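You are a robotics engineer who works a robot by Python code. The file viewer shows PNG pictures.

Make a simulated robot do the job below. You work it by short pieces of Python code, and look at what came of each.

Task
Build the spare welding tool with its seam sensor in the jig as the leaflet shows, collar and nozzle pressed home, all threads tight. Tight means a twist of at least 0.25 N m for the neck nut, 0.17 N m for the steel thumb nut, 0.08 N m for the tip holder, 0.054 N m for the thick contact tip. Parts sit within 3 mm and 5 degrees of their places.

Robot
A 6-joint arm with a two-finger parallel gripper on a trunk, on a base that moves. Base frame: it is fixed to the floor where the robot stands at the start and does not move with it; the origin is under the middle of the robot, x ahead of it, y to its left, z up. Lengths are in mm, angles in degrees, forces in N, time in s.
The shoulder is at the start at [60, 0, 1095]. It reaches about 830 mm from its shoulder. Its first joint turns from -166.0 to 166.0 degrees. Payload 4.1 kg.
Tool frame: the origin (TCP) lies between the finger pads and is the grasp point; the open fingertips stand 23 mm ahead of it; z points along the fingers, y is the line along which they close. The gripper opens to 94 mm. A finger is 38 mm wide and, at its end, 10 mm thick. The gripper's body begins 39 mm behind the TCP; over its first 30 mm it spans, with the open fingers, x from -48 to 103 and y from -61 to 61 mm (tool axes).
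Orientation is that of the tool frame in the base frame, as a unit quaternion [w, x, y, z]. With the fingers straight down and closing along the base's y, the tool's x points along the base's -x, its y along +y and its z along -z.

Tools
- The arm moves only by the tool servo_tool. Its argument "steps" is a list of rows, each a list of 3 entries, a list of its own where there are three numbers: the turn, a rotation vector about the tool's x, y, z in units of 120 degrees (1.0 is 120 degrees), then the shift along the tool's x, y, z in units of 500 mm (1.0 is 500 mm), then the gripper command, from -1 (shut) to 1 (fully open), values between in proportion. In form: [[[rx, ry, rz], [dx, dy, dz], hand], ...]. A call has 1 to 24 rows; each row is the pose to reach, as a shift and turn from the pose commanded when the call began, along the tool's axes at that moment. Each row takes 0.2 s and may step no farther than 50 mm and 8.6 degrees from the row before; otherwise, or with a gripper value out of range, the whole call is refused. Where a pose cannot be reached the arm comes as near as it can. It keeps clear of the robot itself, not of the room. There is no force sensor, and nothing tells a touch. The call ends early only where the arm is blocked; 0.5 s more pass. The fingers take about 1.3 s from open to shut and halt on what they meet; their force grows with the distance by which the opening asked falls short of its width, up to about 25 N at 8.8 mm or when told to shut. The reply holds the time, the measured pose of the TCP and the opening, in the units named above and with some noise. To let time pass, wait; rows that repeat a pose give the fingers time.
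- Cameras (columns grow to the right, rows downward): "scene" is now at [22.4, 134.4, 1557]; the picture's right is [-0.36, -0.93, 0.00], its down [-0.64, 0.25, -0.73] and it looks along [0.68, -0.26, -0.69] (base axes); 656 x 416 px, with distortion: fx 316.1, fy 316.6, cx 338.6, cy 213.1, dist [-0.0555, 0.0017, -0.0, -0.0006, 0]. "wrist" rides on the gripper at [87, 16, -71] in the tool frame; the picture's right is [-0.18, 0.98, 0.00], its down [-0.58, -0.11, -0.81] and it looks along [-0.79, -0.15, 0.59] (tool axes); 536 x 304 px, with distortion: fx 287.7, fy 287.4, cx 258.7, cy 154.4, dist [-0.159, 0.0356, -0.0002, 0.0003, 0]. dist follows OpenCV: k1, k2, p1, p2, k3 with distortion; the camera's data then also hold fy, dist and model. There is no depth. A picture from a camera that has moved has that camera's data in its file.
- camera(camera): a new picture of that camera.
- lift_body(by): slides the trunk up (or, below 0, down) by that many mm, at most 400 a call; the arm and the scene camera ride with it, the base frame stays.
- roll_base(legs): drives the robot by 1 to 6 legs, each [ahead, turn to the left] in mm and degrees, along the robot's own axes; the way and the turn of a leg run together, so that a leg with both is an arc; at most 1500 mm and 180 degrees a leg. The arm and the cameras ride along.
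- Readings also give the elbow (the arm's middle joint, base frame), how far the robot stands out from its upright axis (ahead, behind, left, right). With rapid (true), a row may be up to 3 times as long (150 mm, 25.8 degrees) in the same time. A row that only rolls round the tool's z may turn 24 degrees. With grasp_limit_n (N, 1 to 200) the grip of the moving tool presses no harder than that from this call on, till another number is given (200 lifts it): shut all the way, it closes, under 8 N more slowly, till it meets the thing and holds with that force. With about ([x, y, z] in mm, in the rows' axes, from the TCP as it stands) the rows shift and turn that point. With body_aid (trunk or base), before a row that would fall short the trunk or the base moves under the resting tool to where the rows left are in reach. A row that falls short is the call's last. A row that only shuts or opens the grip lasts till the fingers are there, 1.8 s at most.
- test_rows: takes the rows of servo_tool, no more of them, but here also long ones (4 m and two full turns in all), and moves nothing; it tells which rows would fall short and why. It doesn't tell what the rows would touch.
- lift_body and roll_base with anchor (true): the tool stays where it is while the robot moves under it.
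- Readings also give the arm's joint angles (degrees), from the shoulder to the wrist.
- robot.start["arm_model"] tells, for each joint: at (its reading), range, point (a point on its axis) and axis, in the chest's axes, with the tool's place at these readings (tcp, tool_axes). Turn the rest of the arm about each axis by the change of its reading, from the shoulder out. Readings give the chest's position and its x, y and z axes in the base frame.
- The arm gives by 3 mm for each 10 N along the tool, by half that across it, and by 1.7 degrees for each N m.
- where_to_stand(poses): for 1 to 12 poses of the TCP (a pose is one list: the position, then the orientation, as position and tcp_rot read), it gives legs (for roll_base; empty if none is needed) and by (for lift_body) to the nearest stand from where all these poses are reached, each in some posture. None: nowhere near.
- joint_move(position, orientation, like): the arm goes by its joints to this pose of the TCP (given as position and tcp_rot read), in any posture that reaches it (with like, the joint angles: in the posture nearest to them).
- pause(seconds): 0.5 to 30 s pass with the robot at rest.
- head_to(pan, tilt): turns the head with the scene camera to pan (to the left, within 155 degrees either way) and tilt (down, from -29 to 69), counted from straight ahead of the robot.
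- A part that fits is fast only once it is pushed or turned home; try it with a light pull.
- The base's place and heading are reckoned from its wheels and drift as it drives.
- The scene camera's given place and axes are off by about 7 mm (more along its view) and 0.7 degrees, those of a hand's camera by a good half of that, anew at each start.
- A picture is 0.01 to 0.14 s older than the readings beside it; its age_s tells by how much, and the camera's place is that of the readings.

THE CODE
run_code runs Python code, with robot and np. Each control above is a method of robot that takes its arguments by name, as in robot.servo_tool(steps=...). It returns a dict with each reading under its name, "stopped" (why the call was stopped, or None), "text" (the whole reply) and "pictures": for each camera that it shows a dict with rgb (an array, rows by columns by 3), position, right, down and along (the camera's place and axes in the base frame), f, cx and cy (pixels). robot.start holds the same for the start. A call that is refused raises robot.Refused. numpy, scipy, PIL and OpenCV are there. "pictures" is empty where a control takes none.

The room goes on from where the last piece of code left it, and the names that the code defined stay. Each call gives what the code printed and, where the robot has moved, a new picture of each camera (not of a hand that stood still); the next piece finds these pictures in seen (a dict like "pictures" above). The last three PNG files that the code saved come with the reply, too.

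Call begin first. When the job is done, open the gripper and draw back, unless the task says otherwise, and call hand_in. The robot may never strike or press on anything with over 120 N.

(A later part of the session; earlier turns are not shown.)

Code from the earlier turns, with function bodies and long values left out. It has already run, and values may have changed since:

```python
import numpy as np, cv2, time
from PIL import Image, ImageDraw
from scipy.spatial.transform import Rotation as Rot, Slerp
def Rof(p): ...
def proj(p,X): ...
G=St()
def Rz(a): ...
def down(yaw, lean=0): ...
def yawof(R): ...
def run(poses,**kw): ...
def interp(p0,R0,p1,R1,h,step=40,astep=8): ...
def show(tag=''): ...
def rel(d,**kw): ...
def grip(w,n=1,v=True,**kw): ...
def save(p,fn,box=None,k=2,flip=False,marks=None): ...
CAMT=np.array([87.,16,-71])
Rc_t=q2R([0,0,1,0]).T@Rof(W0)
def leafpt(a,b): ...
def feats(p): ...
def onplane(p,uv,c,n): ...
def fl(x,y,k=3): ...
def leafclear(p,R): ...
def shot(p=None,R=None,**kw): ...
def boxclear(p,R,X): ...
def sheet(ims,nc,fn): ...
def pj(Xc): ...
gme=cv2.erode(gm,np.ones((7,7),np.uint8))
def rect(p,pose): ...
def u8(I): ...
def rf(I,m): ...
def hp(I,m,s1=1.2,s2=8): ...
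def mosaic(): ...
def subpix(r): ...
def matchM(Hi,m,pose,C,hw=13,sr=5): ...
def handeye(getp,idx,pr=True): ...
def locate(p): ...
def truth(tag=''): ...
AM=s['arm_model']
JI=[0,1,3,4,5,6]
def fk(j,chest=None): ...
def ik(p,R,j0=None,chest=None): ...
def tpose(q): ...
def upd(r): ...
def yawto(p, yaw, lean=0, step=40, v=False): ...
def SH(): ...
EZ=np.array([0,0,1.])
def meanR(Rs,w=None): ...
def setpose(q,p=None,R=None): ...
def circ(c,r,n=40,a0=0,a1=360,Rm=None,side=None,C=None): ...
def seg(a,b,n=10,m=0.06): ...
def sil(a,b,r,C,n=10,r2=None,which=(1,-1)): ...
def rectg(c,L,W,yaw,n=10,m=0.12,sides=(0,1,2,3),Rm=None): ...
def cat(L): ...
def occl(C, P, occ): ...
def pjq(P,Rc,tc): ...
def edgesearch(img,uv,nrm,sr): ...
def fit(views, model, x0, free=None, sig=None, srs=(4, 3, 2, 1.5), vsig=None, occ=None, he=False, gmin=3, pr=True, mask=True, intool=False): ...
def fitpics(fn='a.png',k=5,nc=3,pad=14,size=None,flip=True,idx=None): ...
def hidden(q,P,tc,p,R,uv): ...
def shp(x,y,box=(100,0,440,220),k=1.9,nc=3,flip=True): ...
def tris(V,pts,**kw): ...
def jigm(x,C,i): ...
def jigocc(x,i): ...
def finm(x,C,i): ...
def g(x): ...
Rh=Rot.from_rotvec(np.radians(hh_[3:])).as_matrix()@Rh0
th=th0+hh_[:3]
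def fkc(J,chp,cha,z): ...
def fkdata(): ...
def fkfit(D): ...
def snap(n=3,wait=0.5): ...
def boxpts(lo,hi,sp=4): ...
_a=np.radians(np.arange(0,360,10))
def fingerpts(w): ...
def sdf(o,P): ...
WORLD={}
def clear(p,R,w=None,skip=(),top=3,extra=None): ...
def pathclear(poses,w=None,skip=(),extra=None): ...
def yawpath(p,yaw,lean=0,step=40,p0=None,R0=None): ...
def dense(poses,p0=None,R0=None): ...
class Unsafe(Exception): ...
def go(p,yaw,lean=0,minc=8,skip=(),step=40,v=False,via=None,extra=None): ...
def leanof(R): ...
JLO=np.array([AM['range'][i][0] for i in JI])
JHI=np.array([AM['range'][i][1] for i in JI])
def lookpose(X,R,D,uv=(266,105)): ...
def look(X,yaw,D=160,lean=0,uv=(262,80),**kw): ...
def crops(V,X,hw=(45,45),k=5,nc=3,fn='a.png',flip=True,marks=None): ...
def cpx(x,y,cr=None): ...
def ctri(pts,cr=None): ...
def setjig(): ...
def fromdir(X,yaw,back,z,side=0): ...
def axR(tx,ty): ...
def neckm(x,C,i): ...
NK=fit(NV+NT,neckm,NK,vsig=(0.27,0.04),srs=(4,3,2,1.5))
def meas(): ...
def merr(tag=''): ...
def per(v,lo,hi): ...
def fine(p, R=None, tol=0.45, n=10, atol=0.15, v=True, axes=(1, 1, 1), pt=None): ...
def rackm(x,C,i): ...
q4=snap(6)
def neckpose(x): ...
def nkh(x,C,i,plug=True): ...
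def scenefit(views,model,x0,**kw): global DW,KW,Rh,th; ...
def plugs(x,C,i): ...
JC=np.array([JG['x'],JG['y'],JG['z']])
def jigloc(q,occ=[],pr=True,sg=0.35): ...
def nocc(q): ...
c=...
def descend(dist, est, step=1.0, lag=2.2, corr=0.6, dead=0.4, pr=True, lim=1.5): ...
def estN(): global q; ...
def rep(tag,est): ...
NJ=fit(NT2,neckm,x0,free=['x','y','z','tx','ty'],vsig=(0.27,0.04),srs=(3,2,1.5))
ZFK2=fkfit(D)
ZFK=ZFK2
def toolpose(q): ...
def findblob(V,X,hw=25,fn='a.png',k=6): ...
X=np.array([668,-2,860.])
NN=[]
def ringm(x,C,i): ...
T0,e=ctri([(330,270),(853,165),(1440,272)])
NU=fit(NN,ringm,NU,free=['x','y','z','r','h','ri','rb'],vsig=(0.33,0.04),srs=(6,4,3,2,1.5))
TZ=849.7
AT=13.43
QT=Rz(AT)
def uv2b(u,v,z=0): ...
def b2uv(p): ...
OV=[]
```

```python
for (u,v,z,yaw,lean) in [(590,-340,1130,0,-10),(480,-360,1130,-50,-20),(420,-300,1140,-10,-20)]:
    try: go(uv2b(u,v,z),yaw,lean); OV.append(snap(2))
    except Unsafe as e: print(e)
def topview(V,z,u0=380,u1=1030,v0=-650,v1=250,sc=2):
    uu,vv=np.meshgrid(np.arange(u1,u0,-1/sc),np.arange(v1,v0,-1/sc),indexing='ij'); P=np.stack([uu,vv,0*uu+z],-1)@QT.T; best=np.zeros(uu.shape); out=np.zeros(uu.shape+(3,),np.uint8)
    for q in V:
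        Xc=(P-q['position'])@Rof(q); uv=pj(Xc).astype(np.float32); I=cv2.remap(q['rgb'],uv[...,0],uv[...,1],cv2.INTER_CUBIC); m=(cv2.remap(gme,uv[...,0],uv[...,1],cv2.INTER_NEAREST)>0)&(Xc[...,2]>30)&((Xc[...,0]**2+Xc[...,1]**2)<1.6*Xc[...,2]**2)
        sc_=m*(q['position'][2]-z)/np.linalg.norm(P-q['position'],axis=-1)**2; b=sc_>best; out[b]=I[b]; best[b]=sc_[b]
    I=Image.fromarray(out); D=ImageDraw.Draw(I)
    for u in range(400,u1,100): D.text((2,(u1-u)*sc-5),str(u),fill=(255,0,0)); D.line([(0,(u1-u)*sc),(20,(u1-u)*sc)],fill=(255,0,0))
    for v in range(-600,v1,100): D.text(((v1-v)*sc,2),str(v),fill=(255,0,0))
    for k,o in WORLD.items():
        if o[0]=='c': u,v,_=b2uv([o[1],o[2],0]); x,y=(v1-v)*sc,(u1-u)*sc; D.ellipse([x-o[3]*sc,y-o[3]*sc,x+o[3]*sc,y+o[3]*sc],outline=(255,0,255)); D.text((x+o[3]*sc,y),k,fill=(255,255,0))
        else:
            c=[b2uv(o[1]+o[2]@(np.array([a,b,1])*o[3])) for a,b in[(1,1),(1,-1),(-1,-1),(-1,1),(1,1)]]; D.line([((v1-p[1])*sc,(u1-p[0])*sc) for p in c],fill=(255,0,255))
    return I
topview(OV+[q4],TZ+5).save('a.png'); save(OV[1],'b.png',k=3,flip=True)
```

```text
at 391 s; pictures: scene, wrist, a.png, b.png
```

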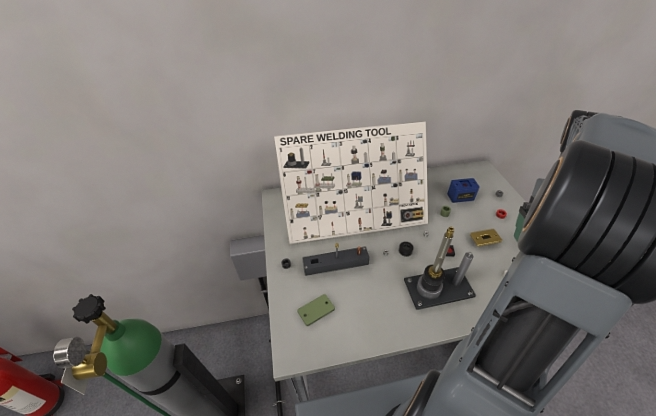

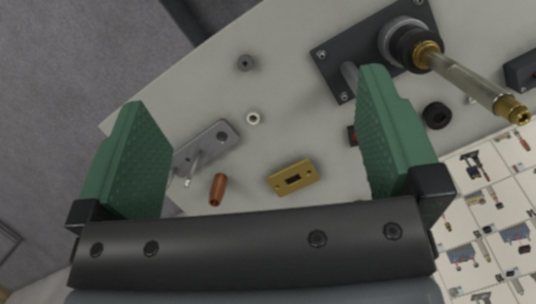

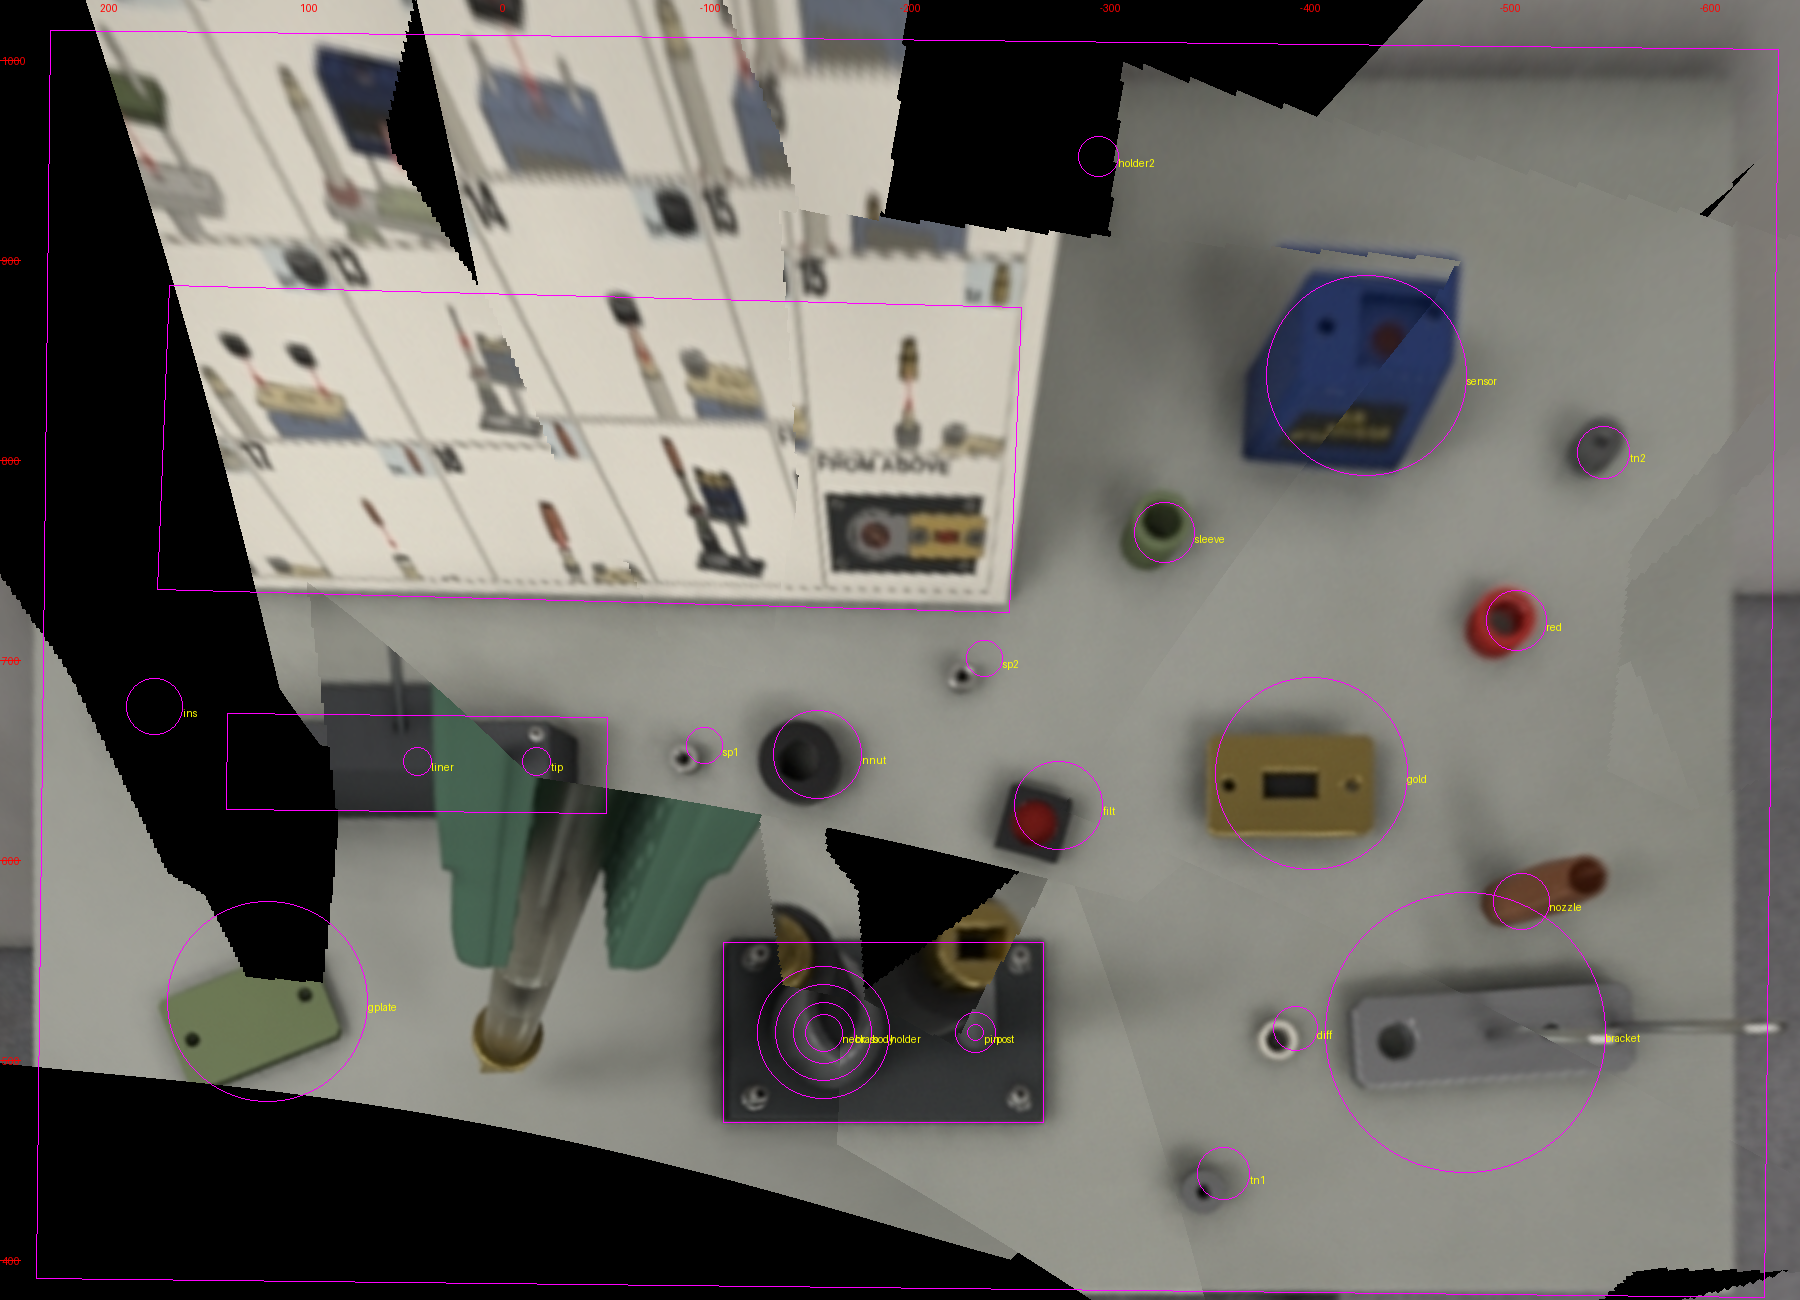

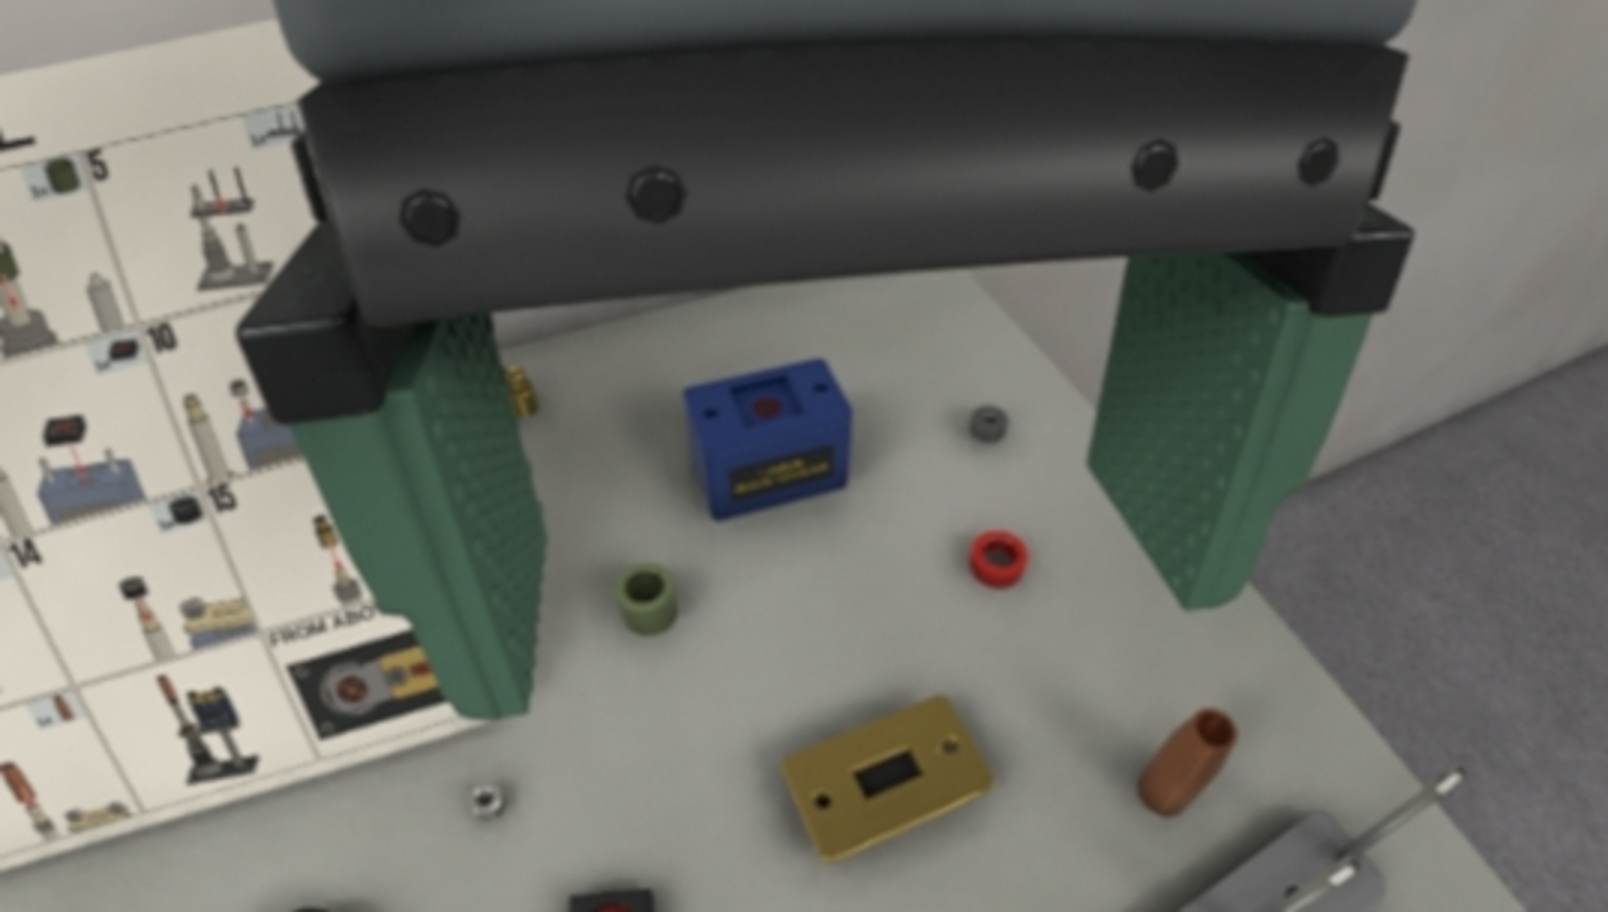

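```python
def cyl(u,v,r,h,z0=None): p=uv2b(u,v); z0=TZ if z0 is None else z0; return ('c',p[0],p[1],r,z0,z0+h)
def box(u,v,lu,lv,h,a=0,z0=None): z0=TZ if z0 is None else z0; return ('b',uv2b(u,v,z0+h/2),Rz(AT+a),np.array([lu,lv,h])/2)
WORLD.update(sp1=cyl(651.5,-91.5,8,10),sp2=cyl(692,-231,8,10),filt=cyl(619,-266.5,23,12),gold=box(637,-395,54,86,16),sleeve=cyl(757,-325,15,26),sensor=box(820,-411,52,84,58,-3),red=cyl(716,-499,16,14),tn2=cyl(805,-547,13,16),
  nozzle=cyl(578,-502,13,65),bracket=box(512,-496,56,146,14,2),studs=box(514,-524,14,72,100,2),diff=cyl(510,-389,11,14),tn1=cyl(436,-350,13,16),gplate=cyl(520,125,49,8),holder2=cyl(905,-285,20,32),
  table=box(692,-189,618,850,30,0,TZ-30),nnut=('c',NU['x'],NU['y'],20,TZ,TZ+18))
un,vn,_=b2uv([NK['x'],NK['y'],0]); print(un,vn)
WORLD.update(rack=box(un,vn-60,42,184,31),liner=cyl(un,vn-60,6,90),tip=cyl(un,vn-120,6,56),ins=cyl(671,182,16,16))
cb=boxpts((-12,-12,-24),(12,12,0),3)@Rh.T+th
BODYP=np.concatenate([boxpts((-25,-57,-92),(25,57,-39)),boxpts((-48,-20,-95),(-25,20,-58)),cb,boxpts((30,0,-114),(100,25,-84))]+[np.c_[np.cos(_a)*r_,np.sin(_a)*r_,0*_a+z_] for z_,r_ in [(-100,35),(-110,38),(-120,38),(-130,38),(-140,45),(-150,50),(-160,52),(-177,54),(-195,52),(-210,45)]])
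lib5=r'''
def armpts(j):
    chest=(G.last['chest position'],G.last['chest axes']); Rr=np.eye(3);t=np.zeros(3); out=[]
    for n_,i in enumerate(JI):
        a=np.array(AM['axis'][i]);a=a/np.linalg.norm(a);pt=np.array(AM['point'][i]); out.append(Rr@pt+t); Q=Rot.from_rotvec(a*np.radians(j[n_]-AM['at'][i])).as_matrix(); t=t+Rr@(pt-Q@pt); Rr=Rr@Q
    return np.array(chest[0])+np.array(out)@np.array(chest[1])
def armclear(j,skip=()):
    A=armpts(j); m=(999,'')
    for a,b,r in [(1,2,75),(2,3,72),(3,4,52)]:
        P=A[a]+(A[b]-A[a])*np.linspace(0,1,25)[:,None]
        for k,v in WORLD.items():
            if k in skip: continue
            m=min(m,(round(float(sdf(v,P).min()-r),1),k+'/arm'))
    return m
def check(pa,skip=(),w=None,extra=None,j0=None,p0=None,R0=None):
    # follows the rows with the arm's joints; gives least clearance, last joints, least joint margin, largest joint step
    j=(G.j[JI] if j0 is None else j0).astype(float); d=dense(pa,p0,R0); c=pathclear(d,w=w,skip=skip,extra=extra); mg=999; st=0; ca=(999,'')
    for P_,R_,_ in d[1::2]+d[-1:]:
        jn,e=ik(P_,R_,j); st=max(st,np.abs(jn-j).max()); j=jn; mg=min(mg,(j-JLO).min(),(JHI-j).min(),999 if e<1 else -e); ca=min(ca,armclear(j,skip))
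    return c,ca,j,round(mg,1),round(st,1)
def safe(pa,minc=8,skip=(),extra=None,v=False,w=None,**kw):
    c,ca,j,mg,st=check(pa,skip,w,extra)
    if c[0]<minc or ca[0]<5 or mg<1 or st>45: raise Unsafe(str((c,ca,j,mg,st)))
    r=run(pa,**kw)
    if v: show('clr %s %s'%(c,ca))
    return r
def go(p,yaw,lean=0,minc=8,skip=(),step=40,v=False,via=None,extra=None):
    pa=yawpath(p,yaw,lean,step)
    if via is not None:
        a=yawpath([G.cp[0],G.cp[1],max(via,G.cp[2])],yawof(G.cR),leanof(G.cR),step); b=yawpath([p[0],p[1],max(via,p[2])],yaw,lean,step,*a[-1][:2]); pa=a+b+yawpath(p,yaw,lean,step,*b[-1][:2])
    return safe(pa,minc,skip,extra,v)
def line(p,R=None,step=40,astep=8,**kw):
    return safe(interp(G.cp,G.cR,np.array(p,float),G.cR if R is None else R,G.hand,step,astep),**kw)
def up(phi,theta): return down(phi+180,-theta)
def gpt(theta,back,hgt):
    # tool point that lies hgt above and back behind the fingers' lowest corner when the camera is up
    t=np.radians(theta); return np.array([-19,0,22.6])+hgt*np.array([np.sin(t),0,-np.cos(t)])+back*np.array([-np.cos(t),0,-np.sin(t)])
'''
open('lib5.py','w').write(lib5); exec(lib5)
TH=63; GN=gpt(TH,6,15); print(GN)   # nut's top centre in tool axes
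NUT=np.array([NU['x'],NU['y'],NU['z']])
for phi in [-20,-30,-40,-50,-60,70,80,90,100]:
    R=up(phi,TH); p=NUT-R@GN; sols=[ik(p,R,np.array(j0,float)) for j0 in [(20,40,90,90,60,60),(20,40,90,-90,60,-60)]]
    print(phi,clear(p,R,56,skip=('nnut','table')),[(j.round(0),armclear(j)) for j,e in sols if e<1 and j[4]>0][:2])
print()
for phi in [60,40,20,0,-20,-40,-60,-80,-100,-120,-140,-160]:
    R=up(phi,TH); o=[]
    for z in (951,1110):
        p=np.array([JC[0],JC[1],z])-R@GN; sols=[ik(p,R,np.array(j0,float)) for j0 in [(20,20,110,90,60,60),(20,20,110,-90,60,-60)]]
        o.append([(j.round(0),armclear(j)[0]) for j,e in sols if e<1 and j[4]>0][:1])
        if z==951: c=clear(p,R,56,skip=('body','brass'),top=2)
    print(phi,c,o)
```

```text
644.4115615043271 108.24228862692985
[-8.36  0.   10.44]
-20 [(3.0, 'body'), (6.5, 'plate'), (7.5, 'holder')] [(array([ 10.,  45., 127., 205.,  56.,  -4.]), (30.6, 'body/arm')), (array([  10.,   45.,  127., -155.,   56.,   -4.]), (30.6, 'body/arm'))]
-30 [(10.5, 'sp1'), (13.0, 'holder'), (13.9, 'rack')] [(array([  6.,  46., 124., 221.,  55.,  -7.]), (52.6, 'body/arm')), (array([   6.,   46.,  124., -139.,   55.,   -7.]), (52.6, 'body/arm'))]
-40 [(12.6, 'rack'), (12.7, 'sp1'), (17.4, 'plate')] [(array([  3.,  47., 120., 237.,  55., -12.]), (52.0, 'tip/arm')), (array([   3.,   47.,  120., -123.,   55.,  -12.]), (52.0, 'tip/arm'))]
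-50 [(6.4, 'rack'), (15.4, 'sp1'), (19.2, 'plate')] [(array([  0.,  49., 115., 252.,  57., -17.]), (32.3, 'liner/arm')), (array([   0.,   49.,  115., -108.,   57.,  -17.]), (32.3, 'liner/arm'))]
-60 [(-1.9, 'rack'), (6.4, 'liner'), (9.4, 'tip')] [(array([ -1.,  51., 109., -95.,  59., -22.]), (6.6, 'liner/arm'))]
70 [(1.9, 'post'), (7.9, 'pin'), (10.2, 'filt')] [(array([37., 56., 96., 73., 68., 30.]), (-9.2, 'post/arm'))]
80 [(9.0, 'filt'), (17.9, 'sp2'), (20.2, 'plate')] [(array([37., 59., 89., 64., 74., 33.]), (10.3, 'pin/arm'))]
90 [(9.6, 'filt'), (18.1, 'sp2'), (24.7, 'plate')] [(array([36., 62., 81., 56., 81., 34.]), (9.4, 'neck/arm'))]
100 [(8.9, 'filt'), (21.6, 'sp2'), (31.4, 'plate')] [(array([35., 66., 73., 50., 88., 34.]), (-0.3, 'neck/arm'))]

60 [(-9.1, 'post'), (-3.1, 'pin')] [[(array([ 52.,  31., 127.,  71.,  68.,  23.]), 77.5)], [(array([ 52.,   8., 124.,  64.,  79.,  49.]), 139.9)]]
40 [(4.1, 'post'), (7.5, 'pin')] [[(array([ 52.,  26., 138.,  93.,  61.,  17.]), 100.2)], [(array([ 52.,  -2., 135.,  76.,  64.,  52.]), 139.9)]]
20 [(8.4, 'neck'), (22.9, 'post')] [[(array([ 47.,  23., 148., 121.,  58.,   9.]), 102.0)], [(array([ 47., -11., 145.,  92.,  46.,  54.]), 139.9)]]
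0 [(8.4, 'neck'), (23.0, 'post')] [[(array([ 36.,  20., 155., 156.,  58.,   2.]), 102.0)], [(array([ 36., -18., 151., 122.,  24.,  45.]), 139.9)]]
-20 [(8.4, 'neck'), (21.2, 'post')] [[(array([ 20.,  20., 155., 193.,  59.,  -1.]), 102.0)], [(array([ 20., -20., 152., 219.,  18., -31.]), 139.9)]]
-40 [(8.4, 'neck'), (28.0, 'post')] [[(array([  7.,  22., 150., 229.,  58.,  -7.]), 102.0)], [(array([  7., -14., 147., -99.,  40., -54.]), 139.9)]]
-60 [(8.4, 'neck'), (39.5, 'post')] [[(array([   1.,   25.,  141., -100.,   60.,  -15.]), 102.0)], [(array([  1.,  -4., 138., -81.,  59., -53.]), 139.9)]]
-80 [(8.4, 'neck'), (47.2, 'post')] [[(array([ -0.,  30., 130., -77.,  66., -22.]), 101.7)], [(array([ -0.,   5., 127., -67.,  75., -50.]), 139.9)]]
-100 [(8.4, 'neck'), (36.0, 'post')] [[(array([  1.,  35., 118., -59.,  75., -25.]), 81.2)], [(array([  1.,  14., 116., -56.,  88., -46.]), 140.0)]]
-120 [(8.4, 'neck'), (24.5, 'post')] [[(array([  5.,  41., 107., -45.,  85., -25.]), 81.7)], [(array([  5.,  21., 105., -46., 100., -40.]), 139.8)]]
-140 [(8.4, 'neck'), (21.6, 'post')] [[(array([ 10.,  45.,  97., -33.,  94., -22.]), 64.2)], [(array([ 10.,  28.,  95., -35., 111., -33.]), 135.4)]]
-160 [(8.4, 'neck'), (23.0, 'post')] [[(array([ 16.,  49.,  90., -21., 102., -15.]), 45.2)], [(array([ 16.,  33.,  87., -23., 119., -23.]), 128.1)]]
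at 391 s; pictures: none, as the robot has not moved
```

```python
grip(56,v=False)
go(uv2b(520,-250,1150),13,0); go(uv2b(560,-30,1150),13,0); go(uv2b(600,-30,1080),140,0,v=True)
R=up(-40,TH); p=NUT-R@GN
pa=yawpath(uv2b(630,-60,1060),140,-63); print(check(pa)); safe(pa,v=True)
line(p+[0,0,150],R,v=True); line(p+[0,0,40],R,v=True)
q=snap(); x=fit([q],ringm,NU,free=['x','y','z'],sig=dict(z=0.4),srs=(4,3,2,1.5)); save(q,'b.png',k=2.5); fitpics(k=5)
```

```text
clr (86.7, 'neck', 21) (173.0, 'neck/arm') p [ 589.8  111.4 1076.5] yaw 140.0 w 55.8 e [-0.76  1.23 -3.5 ] ea [0.01 0.36 0.01] j [   3.7   12.5  107.5    0.1   60.3 -130.7]
((92.4, 'neck', 0), (174.0, 'liner/arm'), array([-11.15,  16.08, 126.35, -92.11,  53.46, -43.13]), np.float64(20.6), np.float64(14.3))
clr (92.4, 'neck', 0) (174.0, 'liner/arm') p [ 626.8   86.  1059.1] yaw 139.7 w 55.8 e [ 0.09 -1.96 -0.9 ] ea [ 0.23 -0.16 -0.31] j [-11.1  16.  126.7 -92.3  53.5 -42.5]
clr (48.0, 'neck', 8) (87.6, 'neck/arm') p [ 658.7    6.6 1027.3] yaw 139.8 w 55.8 e [-1.93 -0.68 -2.83] ea [ 0.23  0.01 -0.21] j [   2.6   21.5  125.9 -108.5   46.5  -34.9]
clr (26.5, 'nnut', 11) (73.7, 'liner/arm') p [661.    6.1 918.2] yaw 139.7 w 55.8 e [ 0.37 -1.18 -1.93] ea [ 0.2  -0.25 -0.29] j [   2.9   40.3  122.7 -120.9   53.2  -16. ]
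x=662.88(0.09) y=1.98(0.06) z=867.58(0.28) | n 87 med 0.14
at 404 s; pictures: scene, wrist, b.png, a.png
```

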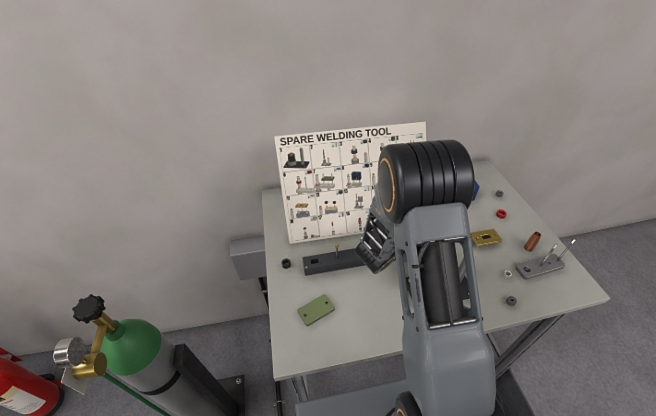

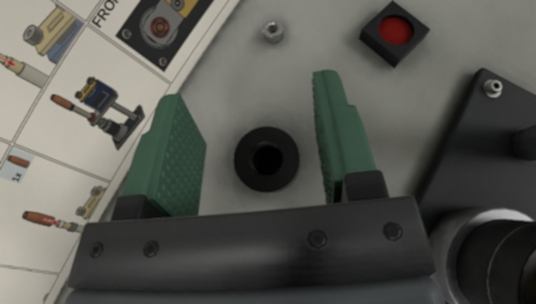

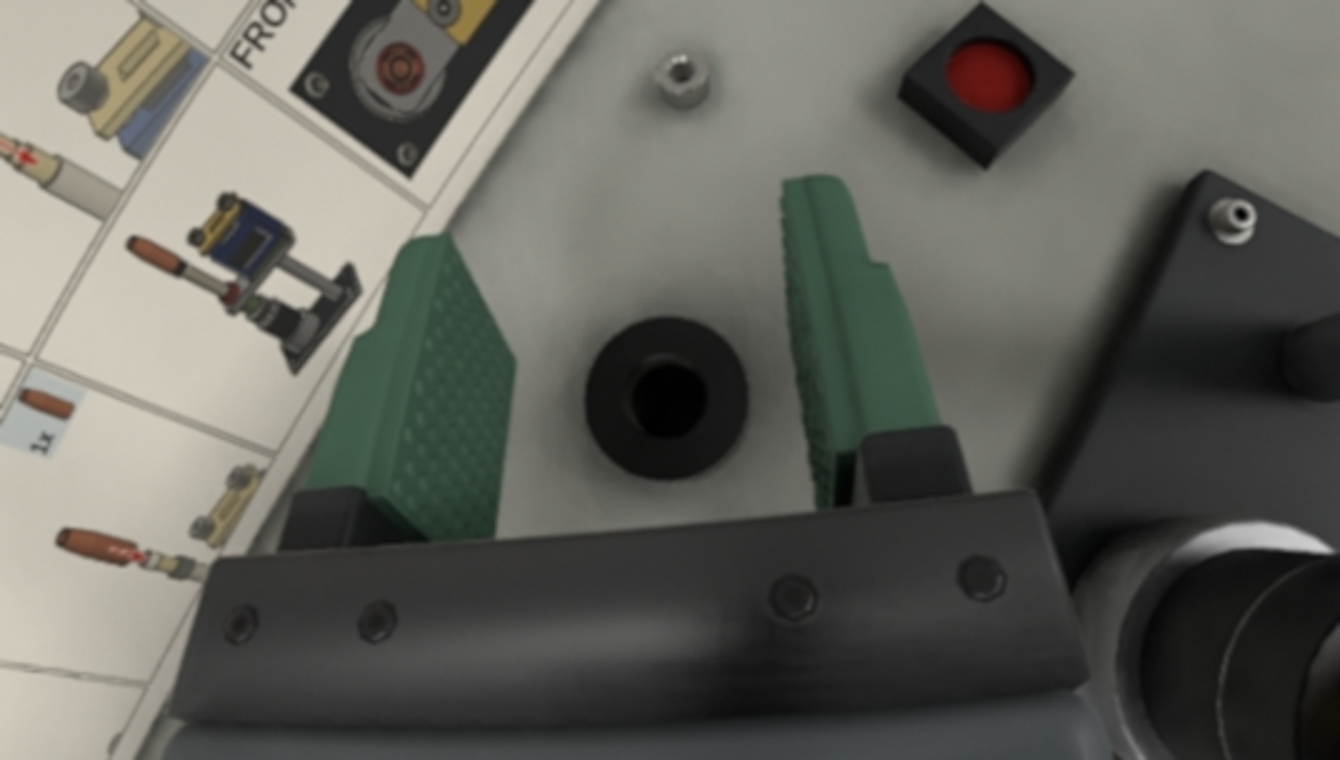

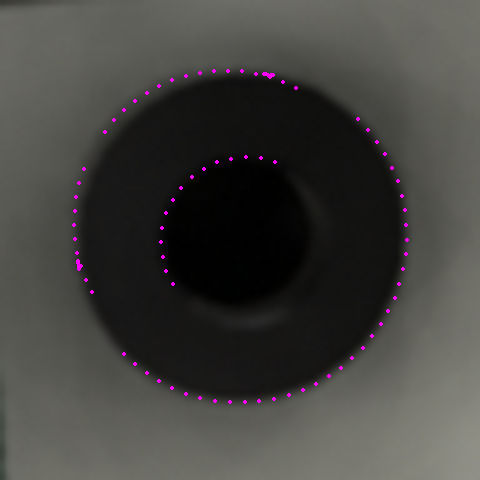

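```python
def ringm(x,C,i,A=None,o=None):
    A=np.eye(3) if A is None else A
    o=np.array([x['x'],x['y'],x['z']]) if o is None else o; b=o-A[:,2]*x['h']; rb=x.get('rb',x['r'])
    d=A.T@(C-o); L=np.hypot(d[0],d[1]); a=np.degrees(np.arccos(min(1,x['r']/L)))
    o_=[circ(o,x['r']-.15,48,side=(a+2,358-a),C=C,Rm=A),circ(b,rb-.15,20,side=(-a*.85-.1,a*.85+.1),C=C,Rm=A) if x.get('bot',1) else circ(o,x['r']-.15,20,side=(-a-.1,a+.1),C=C,Rm=A)]
    if x.get('ri'): o_.append(circ(o,x['ri'],16,side=(-80,80),C=C,Rm=A))
    return cat(o_)
def see(model,x0,sz=0.5,srs=(4,3,2,1.5),occ=None,n=1,pr=False,free=('x','y','z'),sig={}):
    global q
    q=snap(n,wait=0.5); sg=dict(z=sz); sg.update(sig); return fit([q],model,x0,free=list(free),sig=sg,srs=srs,occ=occ,pr=pr)
def xyz(x): return np.array([x['x'],x['y'],x['z']])
def servo(est,aim,tol=0.4,n=8,ztol=0.7,pr=True,maxd=8):
    for k in range(n+1):
        e=est()-np.array(aim,float)
        if pr: print('  servo',e)
        if (np.abs(e[:2]).max()<tol and abs(e[2])<ztol) or k==n: return e
        if np.abs(e).max()>maxd: raise Unsafe('servo far off %s'%e)
        rel(-e*0.9*(np.abs(e)>np.array([tol,tol,ztol])*.7),v=False)
NU1=dict(NU); NU1.update(x=x['x'],y=x['y'],ri=0)
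def estP():
    global NU1
    x=see(ringm,NU1,sz=1.0,pr=True); return q['P']+q['Rt']@GN-xyz(x)
servo(estP,[0,0,40],tol=0.8,ztol=2)
line(G.cp-[0,0,30],step=10,minc=2,v=True)
servo(estP,[0,0,9],tol=0.6,ztol=1.5)
fitpics(k=5); save(q,'b.png',k=2.5)
```

```text
x=662.77(0.12) y=2.08(0.06) z=867.56(0.36) | n 65 med 0.08
  servo [ 0.35 -1.44 -2.29]
x=662.62(0.12) y=2.29(0.06) z=866.78(0.38) | n 67 med 0.07
  servo [ 0.4   0.59 -0.38]
clr (6.9, 'nnut', 2) (58.5, 'tip/arm') p [659.9   7.6 890.3] yaw 139.8 w 55.8 e [-0.73 -0.98 -1.89] ea [ 0.14 -0.23 -0.2 ] j [   2.7   45.1  121.2 -122.7   54.9  -12.6]
x=662.94(0.15) y=2.13(0.05) z=867.85(0.35) | n 62 med 0.09
  servo [-1.26 -0.43  1.23]
x=662.85(0.15) y=1.93(0.06) z=867.10(0.36) | n 61 med 0.10
  servo [-0.37 -0.35  1.42]
at 408 s; pictures: scene, wrist, a.png, b.png
```

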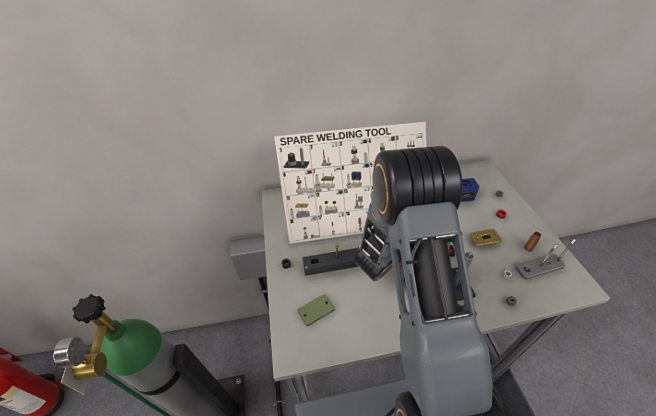

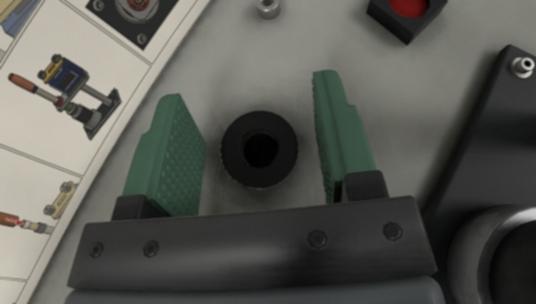

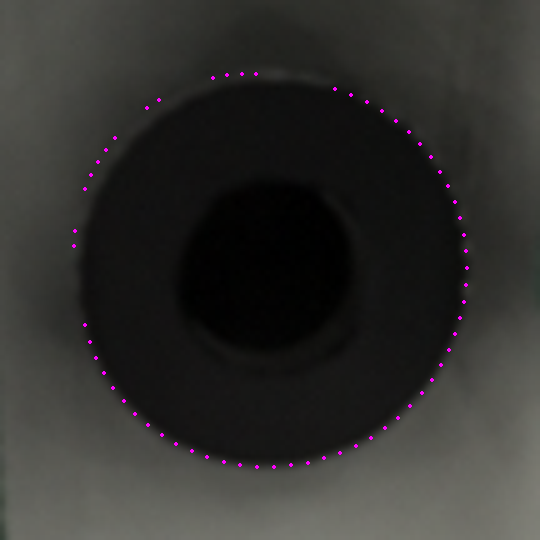

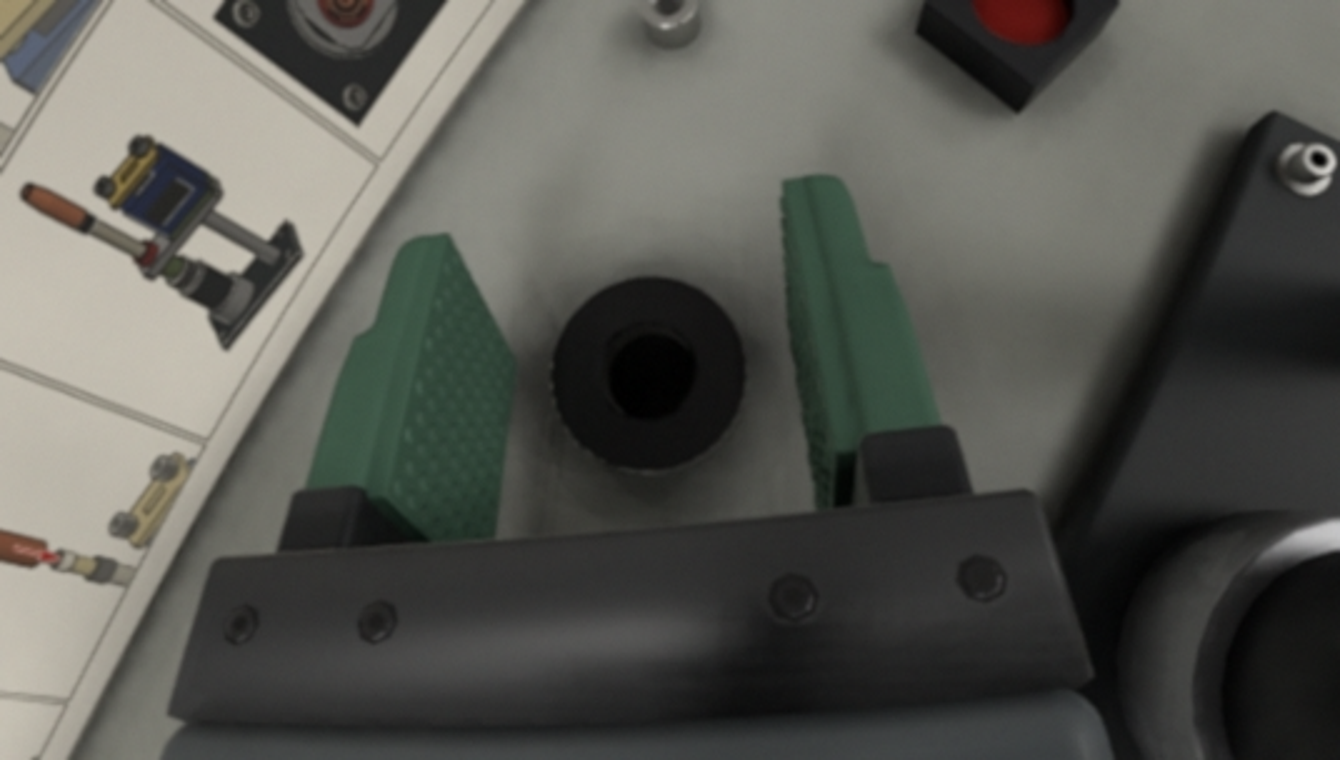

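```python
rel([0,0,-8],step=4,v=False); servo(estP,[0,0,0.3],tol=0.5,ztol=0.8); q0=q
grip(44,v=False); grip(0)
q1=snap(); rel([0,0,25],step=6); q2=snap()
def inhand(R0): return R0.T     # world axes in tool axes at the grip
AH=q1['Rt'].T
def ringh(x,C,i):
    A=AH@axR(x['tx'],x['ty']); return ringm(x,C,i,A=A,o=GN+AH@xyz(x))
RH=dict(NU); RH.update(x=0,y=0,z=0,tx=0,ty=0,ri=0)
for qq in (q1,q2): RH2=fit([qq],ringh,RH,free=['x','y','z'],sig=dict(z=0.7),intool=True,srs=(3,2,1.5))
sheet([save(qq,None,(200,90,320,210),k=5) for qq in (q0,q1,q2)],3,'b.png'); fitpics(k=5,flip=False)
```

```text
x=662.73(0.11) y=1.90(0.07) z=867.39(0.30) | n 66 med 0.09
  servo [-0.19  1.14  1.28]
x=662.37(0.10) y=1.98(0.07) z=868.05(0.28) | n 67 med 0.11
  servo [-0.15  0.16  0.22]
grip p [660.8   7.7 880.8] yaw 139.7 w 38.6 e [-0.96 -0.24 -1.13] ea [ 0.28 -0.01 -0.3 ] j [   2.6   46.9  120.3 -123.1   55.4  -11.8]
 p [662.5   8.  906.6] yaw 139.7 w 38.6 e [ 0.74  0.06 -0.33] ea [ 0.28 -0.01 -0.3 ] j [   2.6   42.4  121.8 -121.3   53.7  -14.9]
x=0.02(0.12) y=-0.26(0.07) z=-0.08(0.29) | n 56 med 0.11
x=0.23(0.10) y=-0.31(0.06) z=-0.61(0.25) | n 50 med 0.06
at 414 s; pictures: scene, wrist, b.png, a.png
```

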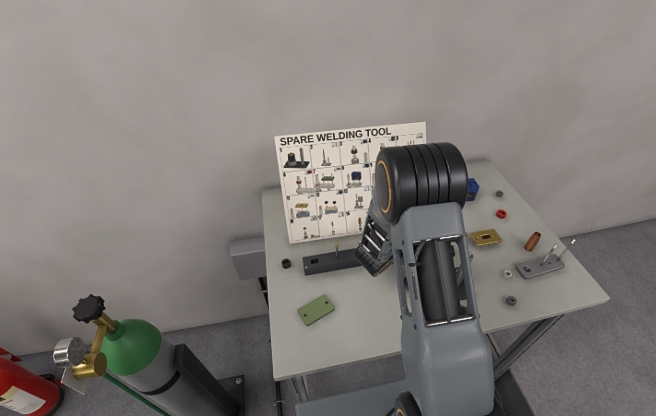

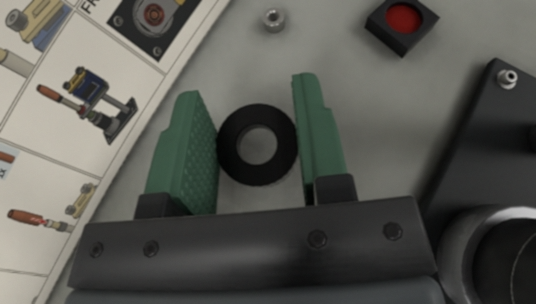

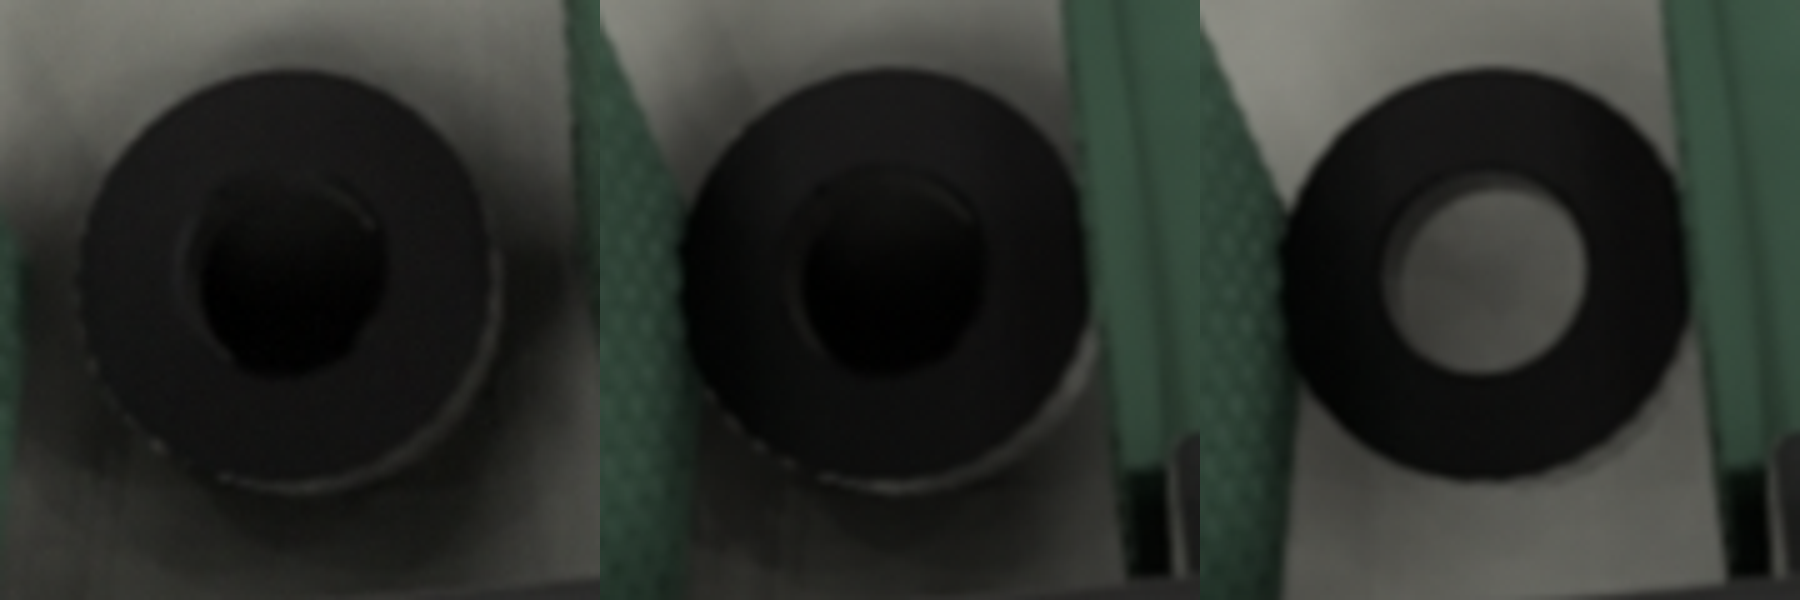

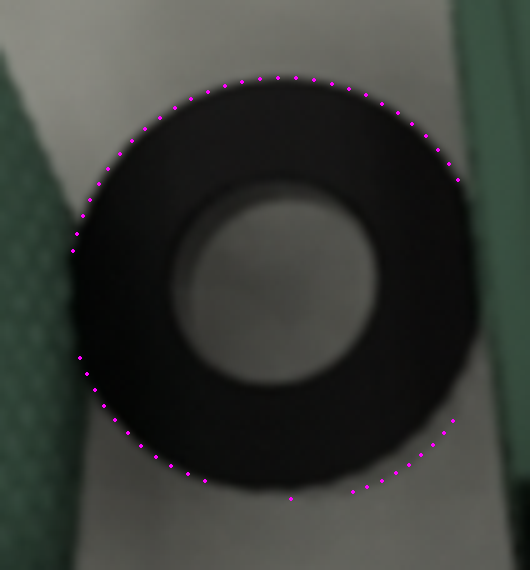

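```python
del WORLD['nnut']
HP=GN+AH@np.array([0.1,-0.28,-0.3]); HA=AH[:,2].copy()     # held part: top centre and axis in tool axes
def Rheld(phi):
    R=up(phi,TH); a=R@HA; return Rot.from_rotvec(np.cross(a,EZ)).as_matrix()@R
NTOP=np.array([NJ['x'],NJ['y'],NJ['z']])
line([G.cp[0]-10,G.cp[1]+10,1140],v=True)
R=Rheld(-55); line(NTOP+[0,0,45]-R@HP,R,v=True)
line(NTOP+[0,0,30]-R@HP,R,step=8,minc=3,v=True)
q=snap(); print(q['P']+q['Rt']@HP-NTOP)
save(q,'a.png',(200,90,320,210),k=8,marks=proj(q,np.r_[circ(NTOP,5.5,24)[0],circ(NTOP,3.2,16)[0]]))
```

```text
clr (34.5, 'body', 0) (75.7, 'liner/arm') p [ 651.7   18.2 1141.5] yaw 139.8 w 38.6 e [-0.06  0.26  1.5 ] ea [ 0.19 -0.09 -0.19] j [  0.7   5.8 122.2 -87.9  45.  -62. ]
clr (27.4, 'neck', 9) (145.8, 'neck/arm') p [ 532.6  -32.3 1146.1] yaw 124.8 w 38.6 e [-1.03  0.23  2.81] ea [-0.37  0.04 -0.21] j [  1.2 -10.4 139.3 -80.8  56.4 -59.5]
clr (16.6, 'neck', 1) (144.7, 'neck/arm') p [ 533.   -34.2 1128.2] yaw 125.0 w 38.6 e [-0.63 -1.67 -0.09] ea [-0.29 -0.11  0.01] j [  1.5  -8.2 140.6 -83.3  55.7 -55.3]
[-2.85 -2.01 29.59]
at 418 s; pictures: scene, wrist, a.png
```

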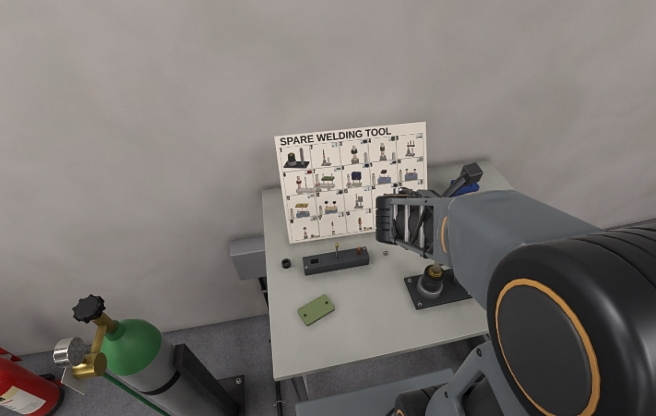

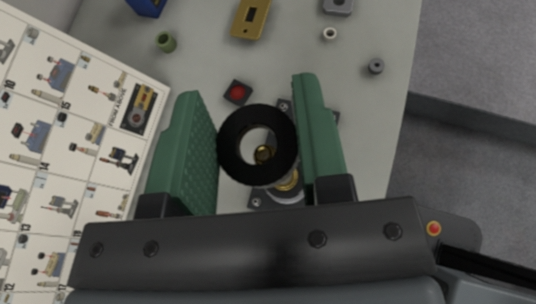

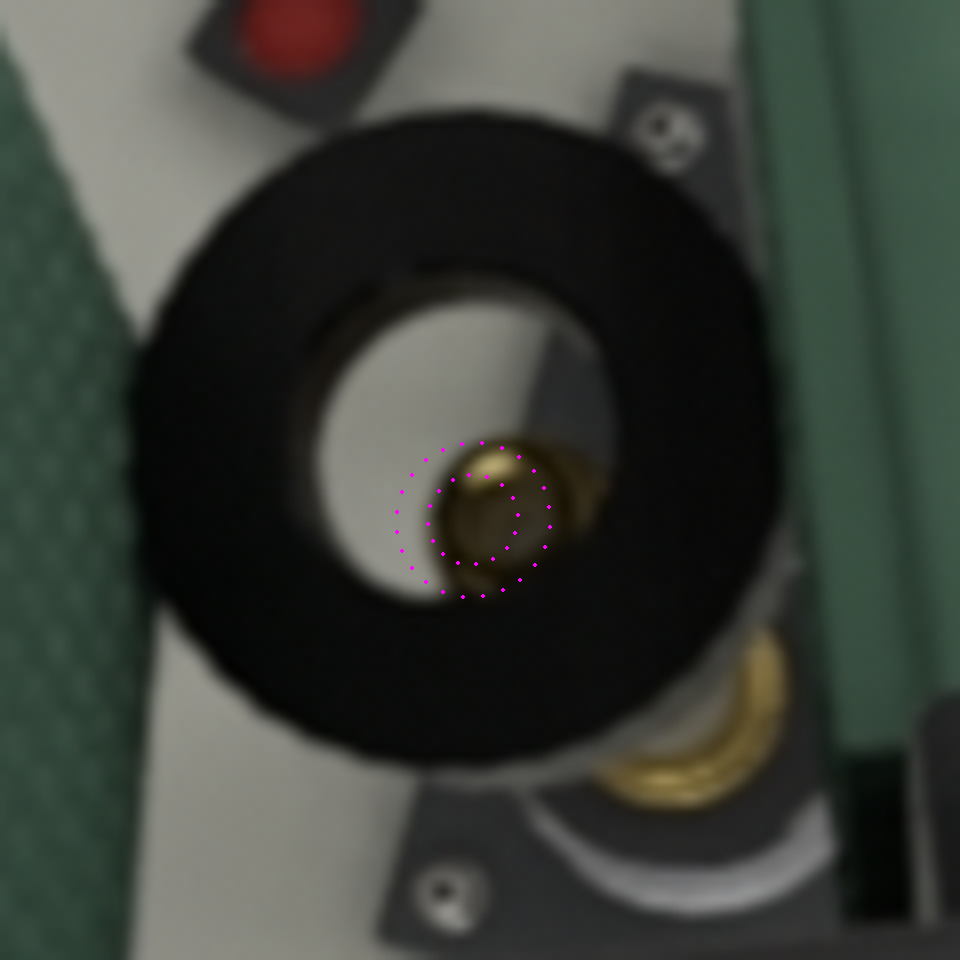

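```python
def comps(q):
    Rc=q['rawR']@Rc_t.T; pc=q['rawpos']-Rc@CAMT; pf,Rf=[a[0] for a in fkc(q['j'][JI],*q['chest'],ZFK)]; print('cam-tcp',pc-q['tp'],'fk-tcp',pf-q['tp'],Rot.from_matrix(Rf@q['tR'].T).as_rotvec(degrees=True),Rot.from_matrix(Rc@q['tR'].T).as_rotvec(degrees=True))
for qq in (q0,q1,q2,q): comps(qq)
ZFK=fkfit(fkdata()); print(ZFK)
for qq in (q0,q1,q2,q): comps(qq)
setpose(q)
def topm(x,C,i,r=5.4):
    o=xyz(x); return circ(o,r-.1,30,side=(75,285),C=C)
x=fit([q],topm,dict(x=NTOP[0],y=NTOP[1],z=NTOP[2]),free=['x','y'],occ=None,srs=(4,3,2,1.5)); print(xyz(x)-NTOP); fitpics(k=12)
```

```text
cam-tcp [-1.9  -0.97  0.5 ] fk-tcp [-5.53 -4.07 -0.7 ] [-0.35  0.22 -0.01] [-0.09 -0.1   0.07]
cam-tcp [-1.91 -0.98  0.39] fk-tcp [-5.46 -4.29 -0.34] [-0.34  0.09 -0.08] [-0.1  -0.09  0.08]
cam-tcp [-1.99 -1.54 -0.95] fk-tcp [-6.42 -4.31 -1.5 ] [-0.34  0.19 -0.09] [-0.1  -0.   -0.03]
cam-tcp [-1.54  0.41  0.63] fk-tcp [-4.74 -1.   -2.04] [-0.05  0.32 -0.19] [ 0.16  0.04 -0.13]
254 [-0.29  0.23  0.18] [0.98 0.65 0.65] [0.06 0.07 0.09]
254 [-0.03 -0.01  0.01] [0.86 0.65 0.65] [0.06 0.07 0.09]
[-0.17 -0.02  0.    0.25 -0.74  0.    0.25 -0.19  0.03 -0.32  0.24 -0.55  0.3  -0.23 -0.15 -0.69  0.52 -0.33 -0.11 -0.14 -0.01  0.66  0.3   1.18  0.33 -0.25 -0.2  -0.71  0.53 -0.17  0.03 -0.13  0.
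  0.33 -0.1  -0.    0.17 -0.11 -0.23 -0.24 -0.06  0.  ]
cam-tcp [-1.9  -0.97  0.5 ] fk-tcp [ 0.06  0.23 -0.22] [-0.02  0.02  0.07] [-0.09 -0.1   0.07]
cam-tcp [-1.91 -0.98  0.39] fk-tcp [0.12 0.01 0.13] [-0.02 -0.11  0.01] [-0.1  -0.09  0.08]
cam-tcp [-1.99 -1.54 -0.95] fk-tcp [-0.88 -0.15 -0.69] [-0.03 -0.02  0.01] [-0.1  -0.   -0.03]
cam-tcp [-1.54  0.41  0.63] fk-tcp [-1.08  0.31  1.14] [ 0.04  0.09 -0.09] [ 0.16  0.04 -0.13]
x=536.48(0.11) y=-37.23(0.10) | n 30 med 0.21
[-0.35  0.09  0.  ]
at 418 s; pictures: a.png
```

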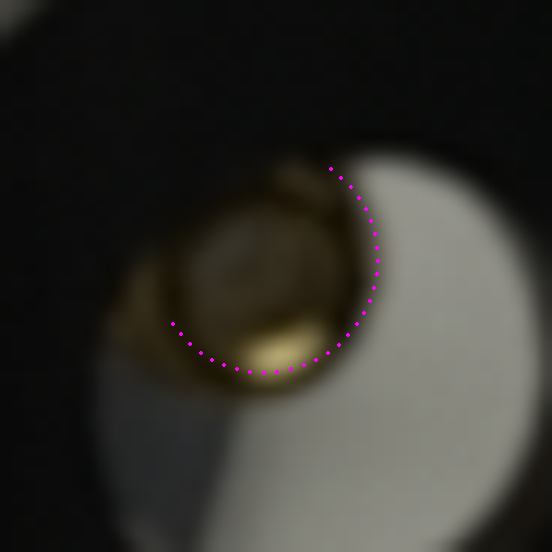

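```python
G.hist=[]
def toolpose(q):
    Rc=q['rawR']@Rc_t.T; pc=q['rawpos']-Rc@CAMT; pr_=(pc+q['tp'])/2
    if 'chest' not in q: return pr_, meanR([Rc,q['tR']],[3,1])
    j=q['j'][JI]; pf,Rf=[a[0] for a in fkc(j,*q['chest'],ZFK)]; r=pr_-pf
    if G.hist and np.abs(G.hist[-1][1]-r).max()<0.3 and np.abs(G.hist[-1][0]-j).max()<0.25: G.hist[-1]=(j,r)
    else: G.hist.append((j,r))
    Hs=G.hist[-120:]; J=np.array([h_[0] for h_ in Hs])*[1,1,1,.5,.5,.3]; Rr=np.array([h_[1] for h_ in Hs]); K=0.9**2*np.exp(-((J[:,None]-J[None])**2).sum(-1)/(2*15**2))+0.28**2*np.eye(len(J))
    b=K[-1]@np.linalg.solve(K+0.42**2*np.eye(len(J)),Rr)
    return pf+b, meanR([Rc,q['tR'],Rf],[3,1,2])
def estH(T=None):
    global q
    q=snap(1,wait=0.5); return q['P']+q['Rt']@HP-(NTOP if T is None else T)
servo(estH,[0,0,24],tol=0.5,ztol=1.5)
line(G.cp-[0,0,32],step=4,minc=2,v=True)
servo(estH,[0,0,-9],tol=0.35,ztol=0.8)
q=snap(); c=q['P']+q['Rt']@HP
sheet([save(q,None,(215,105,300,190),k=10,marks=proj(q,np.r_[circ(NTOP,5.5,24)[0],circ(NTOP-[0,0,7],7,30)[0],circ(c,9.6,40)[0]])),save(q,None,(215,105,300,190),k=10)],2,'a.png')
```

```text
servo [-1.29 -1.51  6.71]
  servo [0.46 1.04 0.28]
  servo [-0.77 -1.1   0.43]
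  servo [ 0.09 -0.07  0.03]
clr (7.8, 'neck', 2) (124.2, 'neck/arm') p [ 534.3  -33.  1090.5] yaw 124.9 w 38.6 e [-0.77 -1.88  0.24] ea [-0.21  0.13 -0.14] j [  1.4  -1.8 142.7 -89.   55.2 -45.1]
  servo [ 0.77 -0.71  0.96]
  servo [-0.16  0.41  0.26]
  servo [-0.52  0.59 -0.89]
  servo [0.57 0.59 0.33]
  servo [-0.48  0.66 -0.08]
  servo [-0.21 -0.3  -0.5 ]
at 429 s; pictures: scene, wrist, a.png
```

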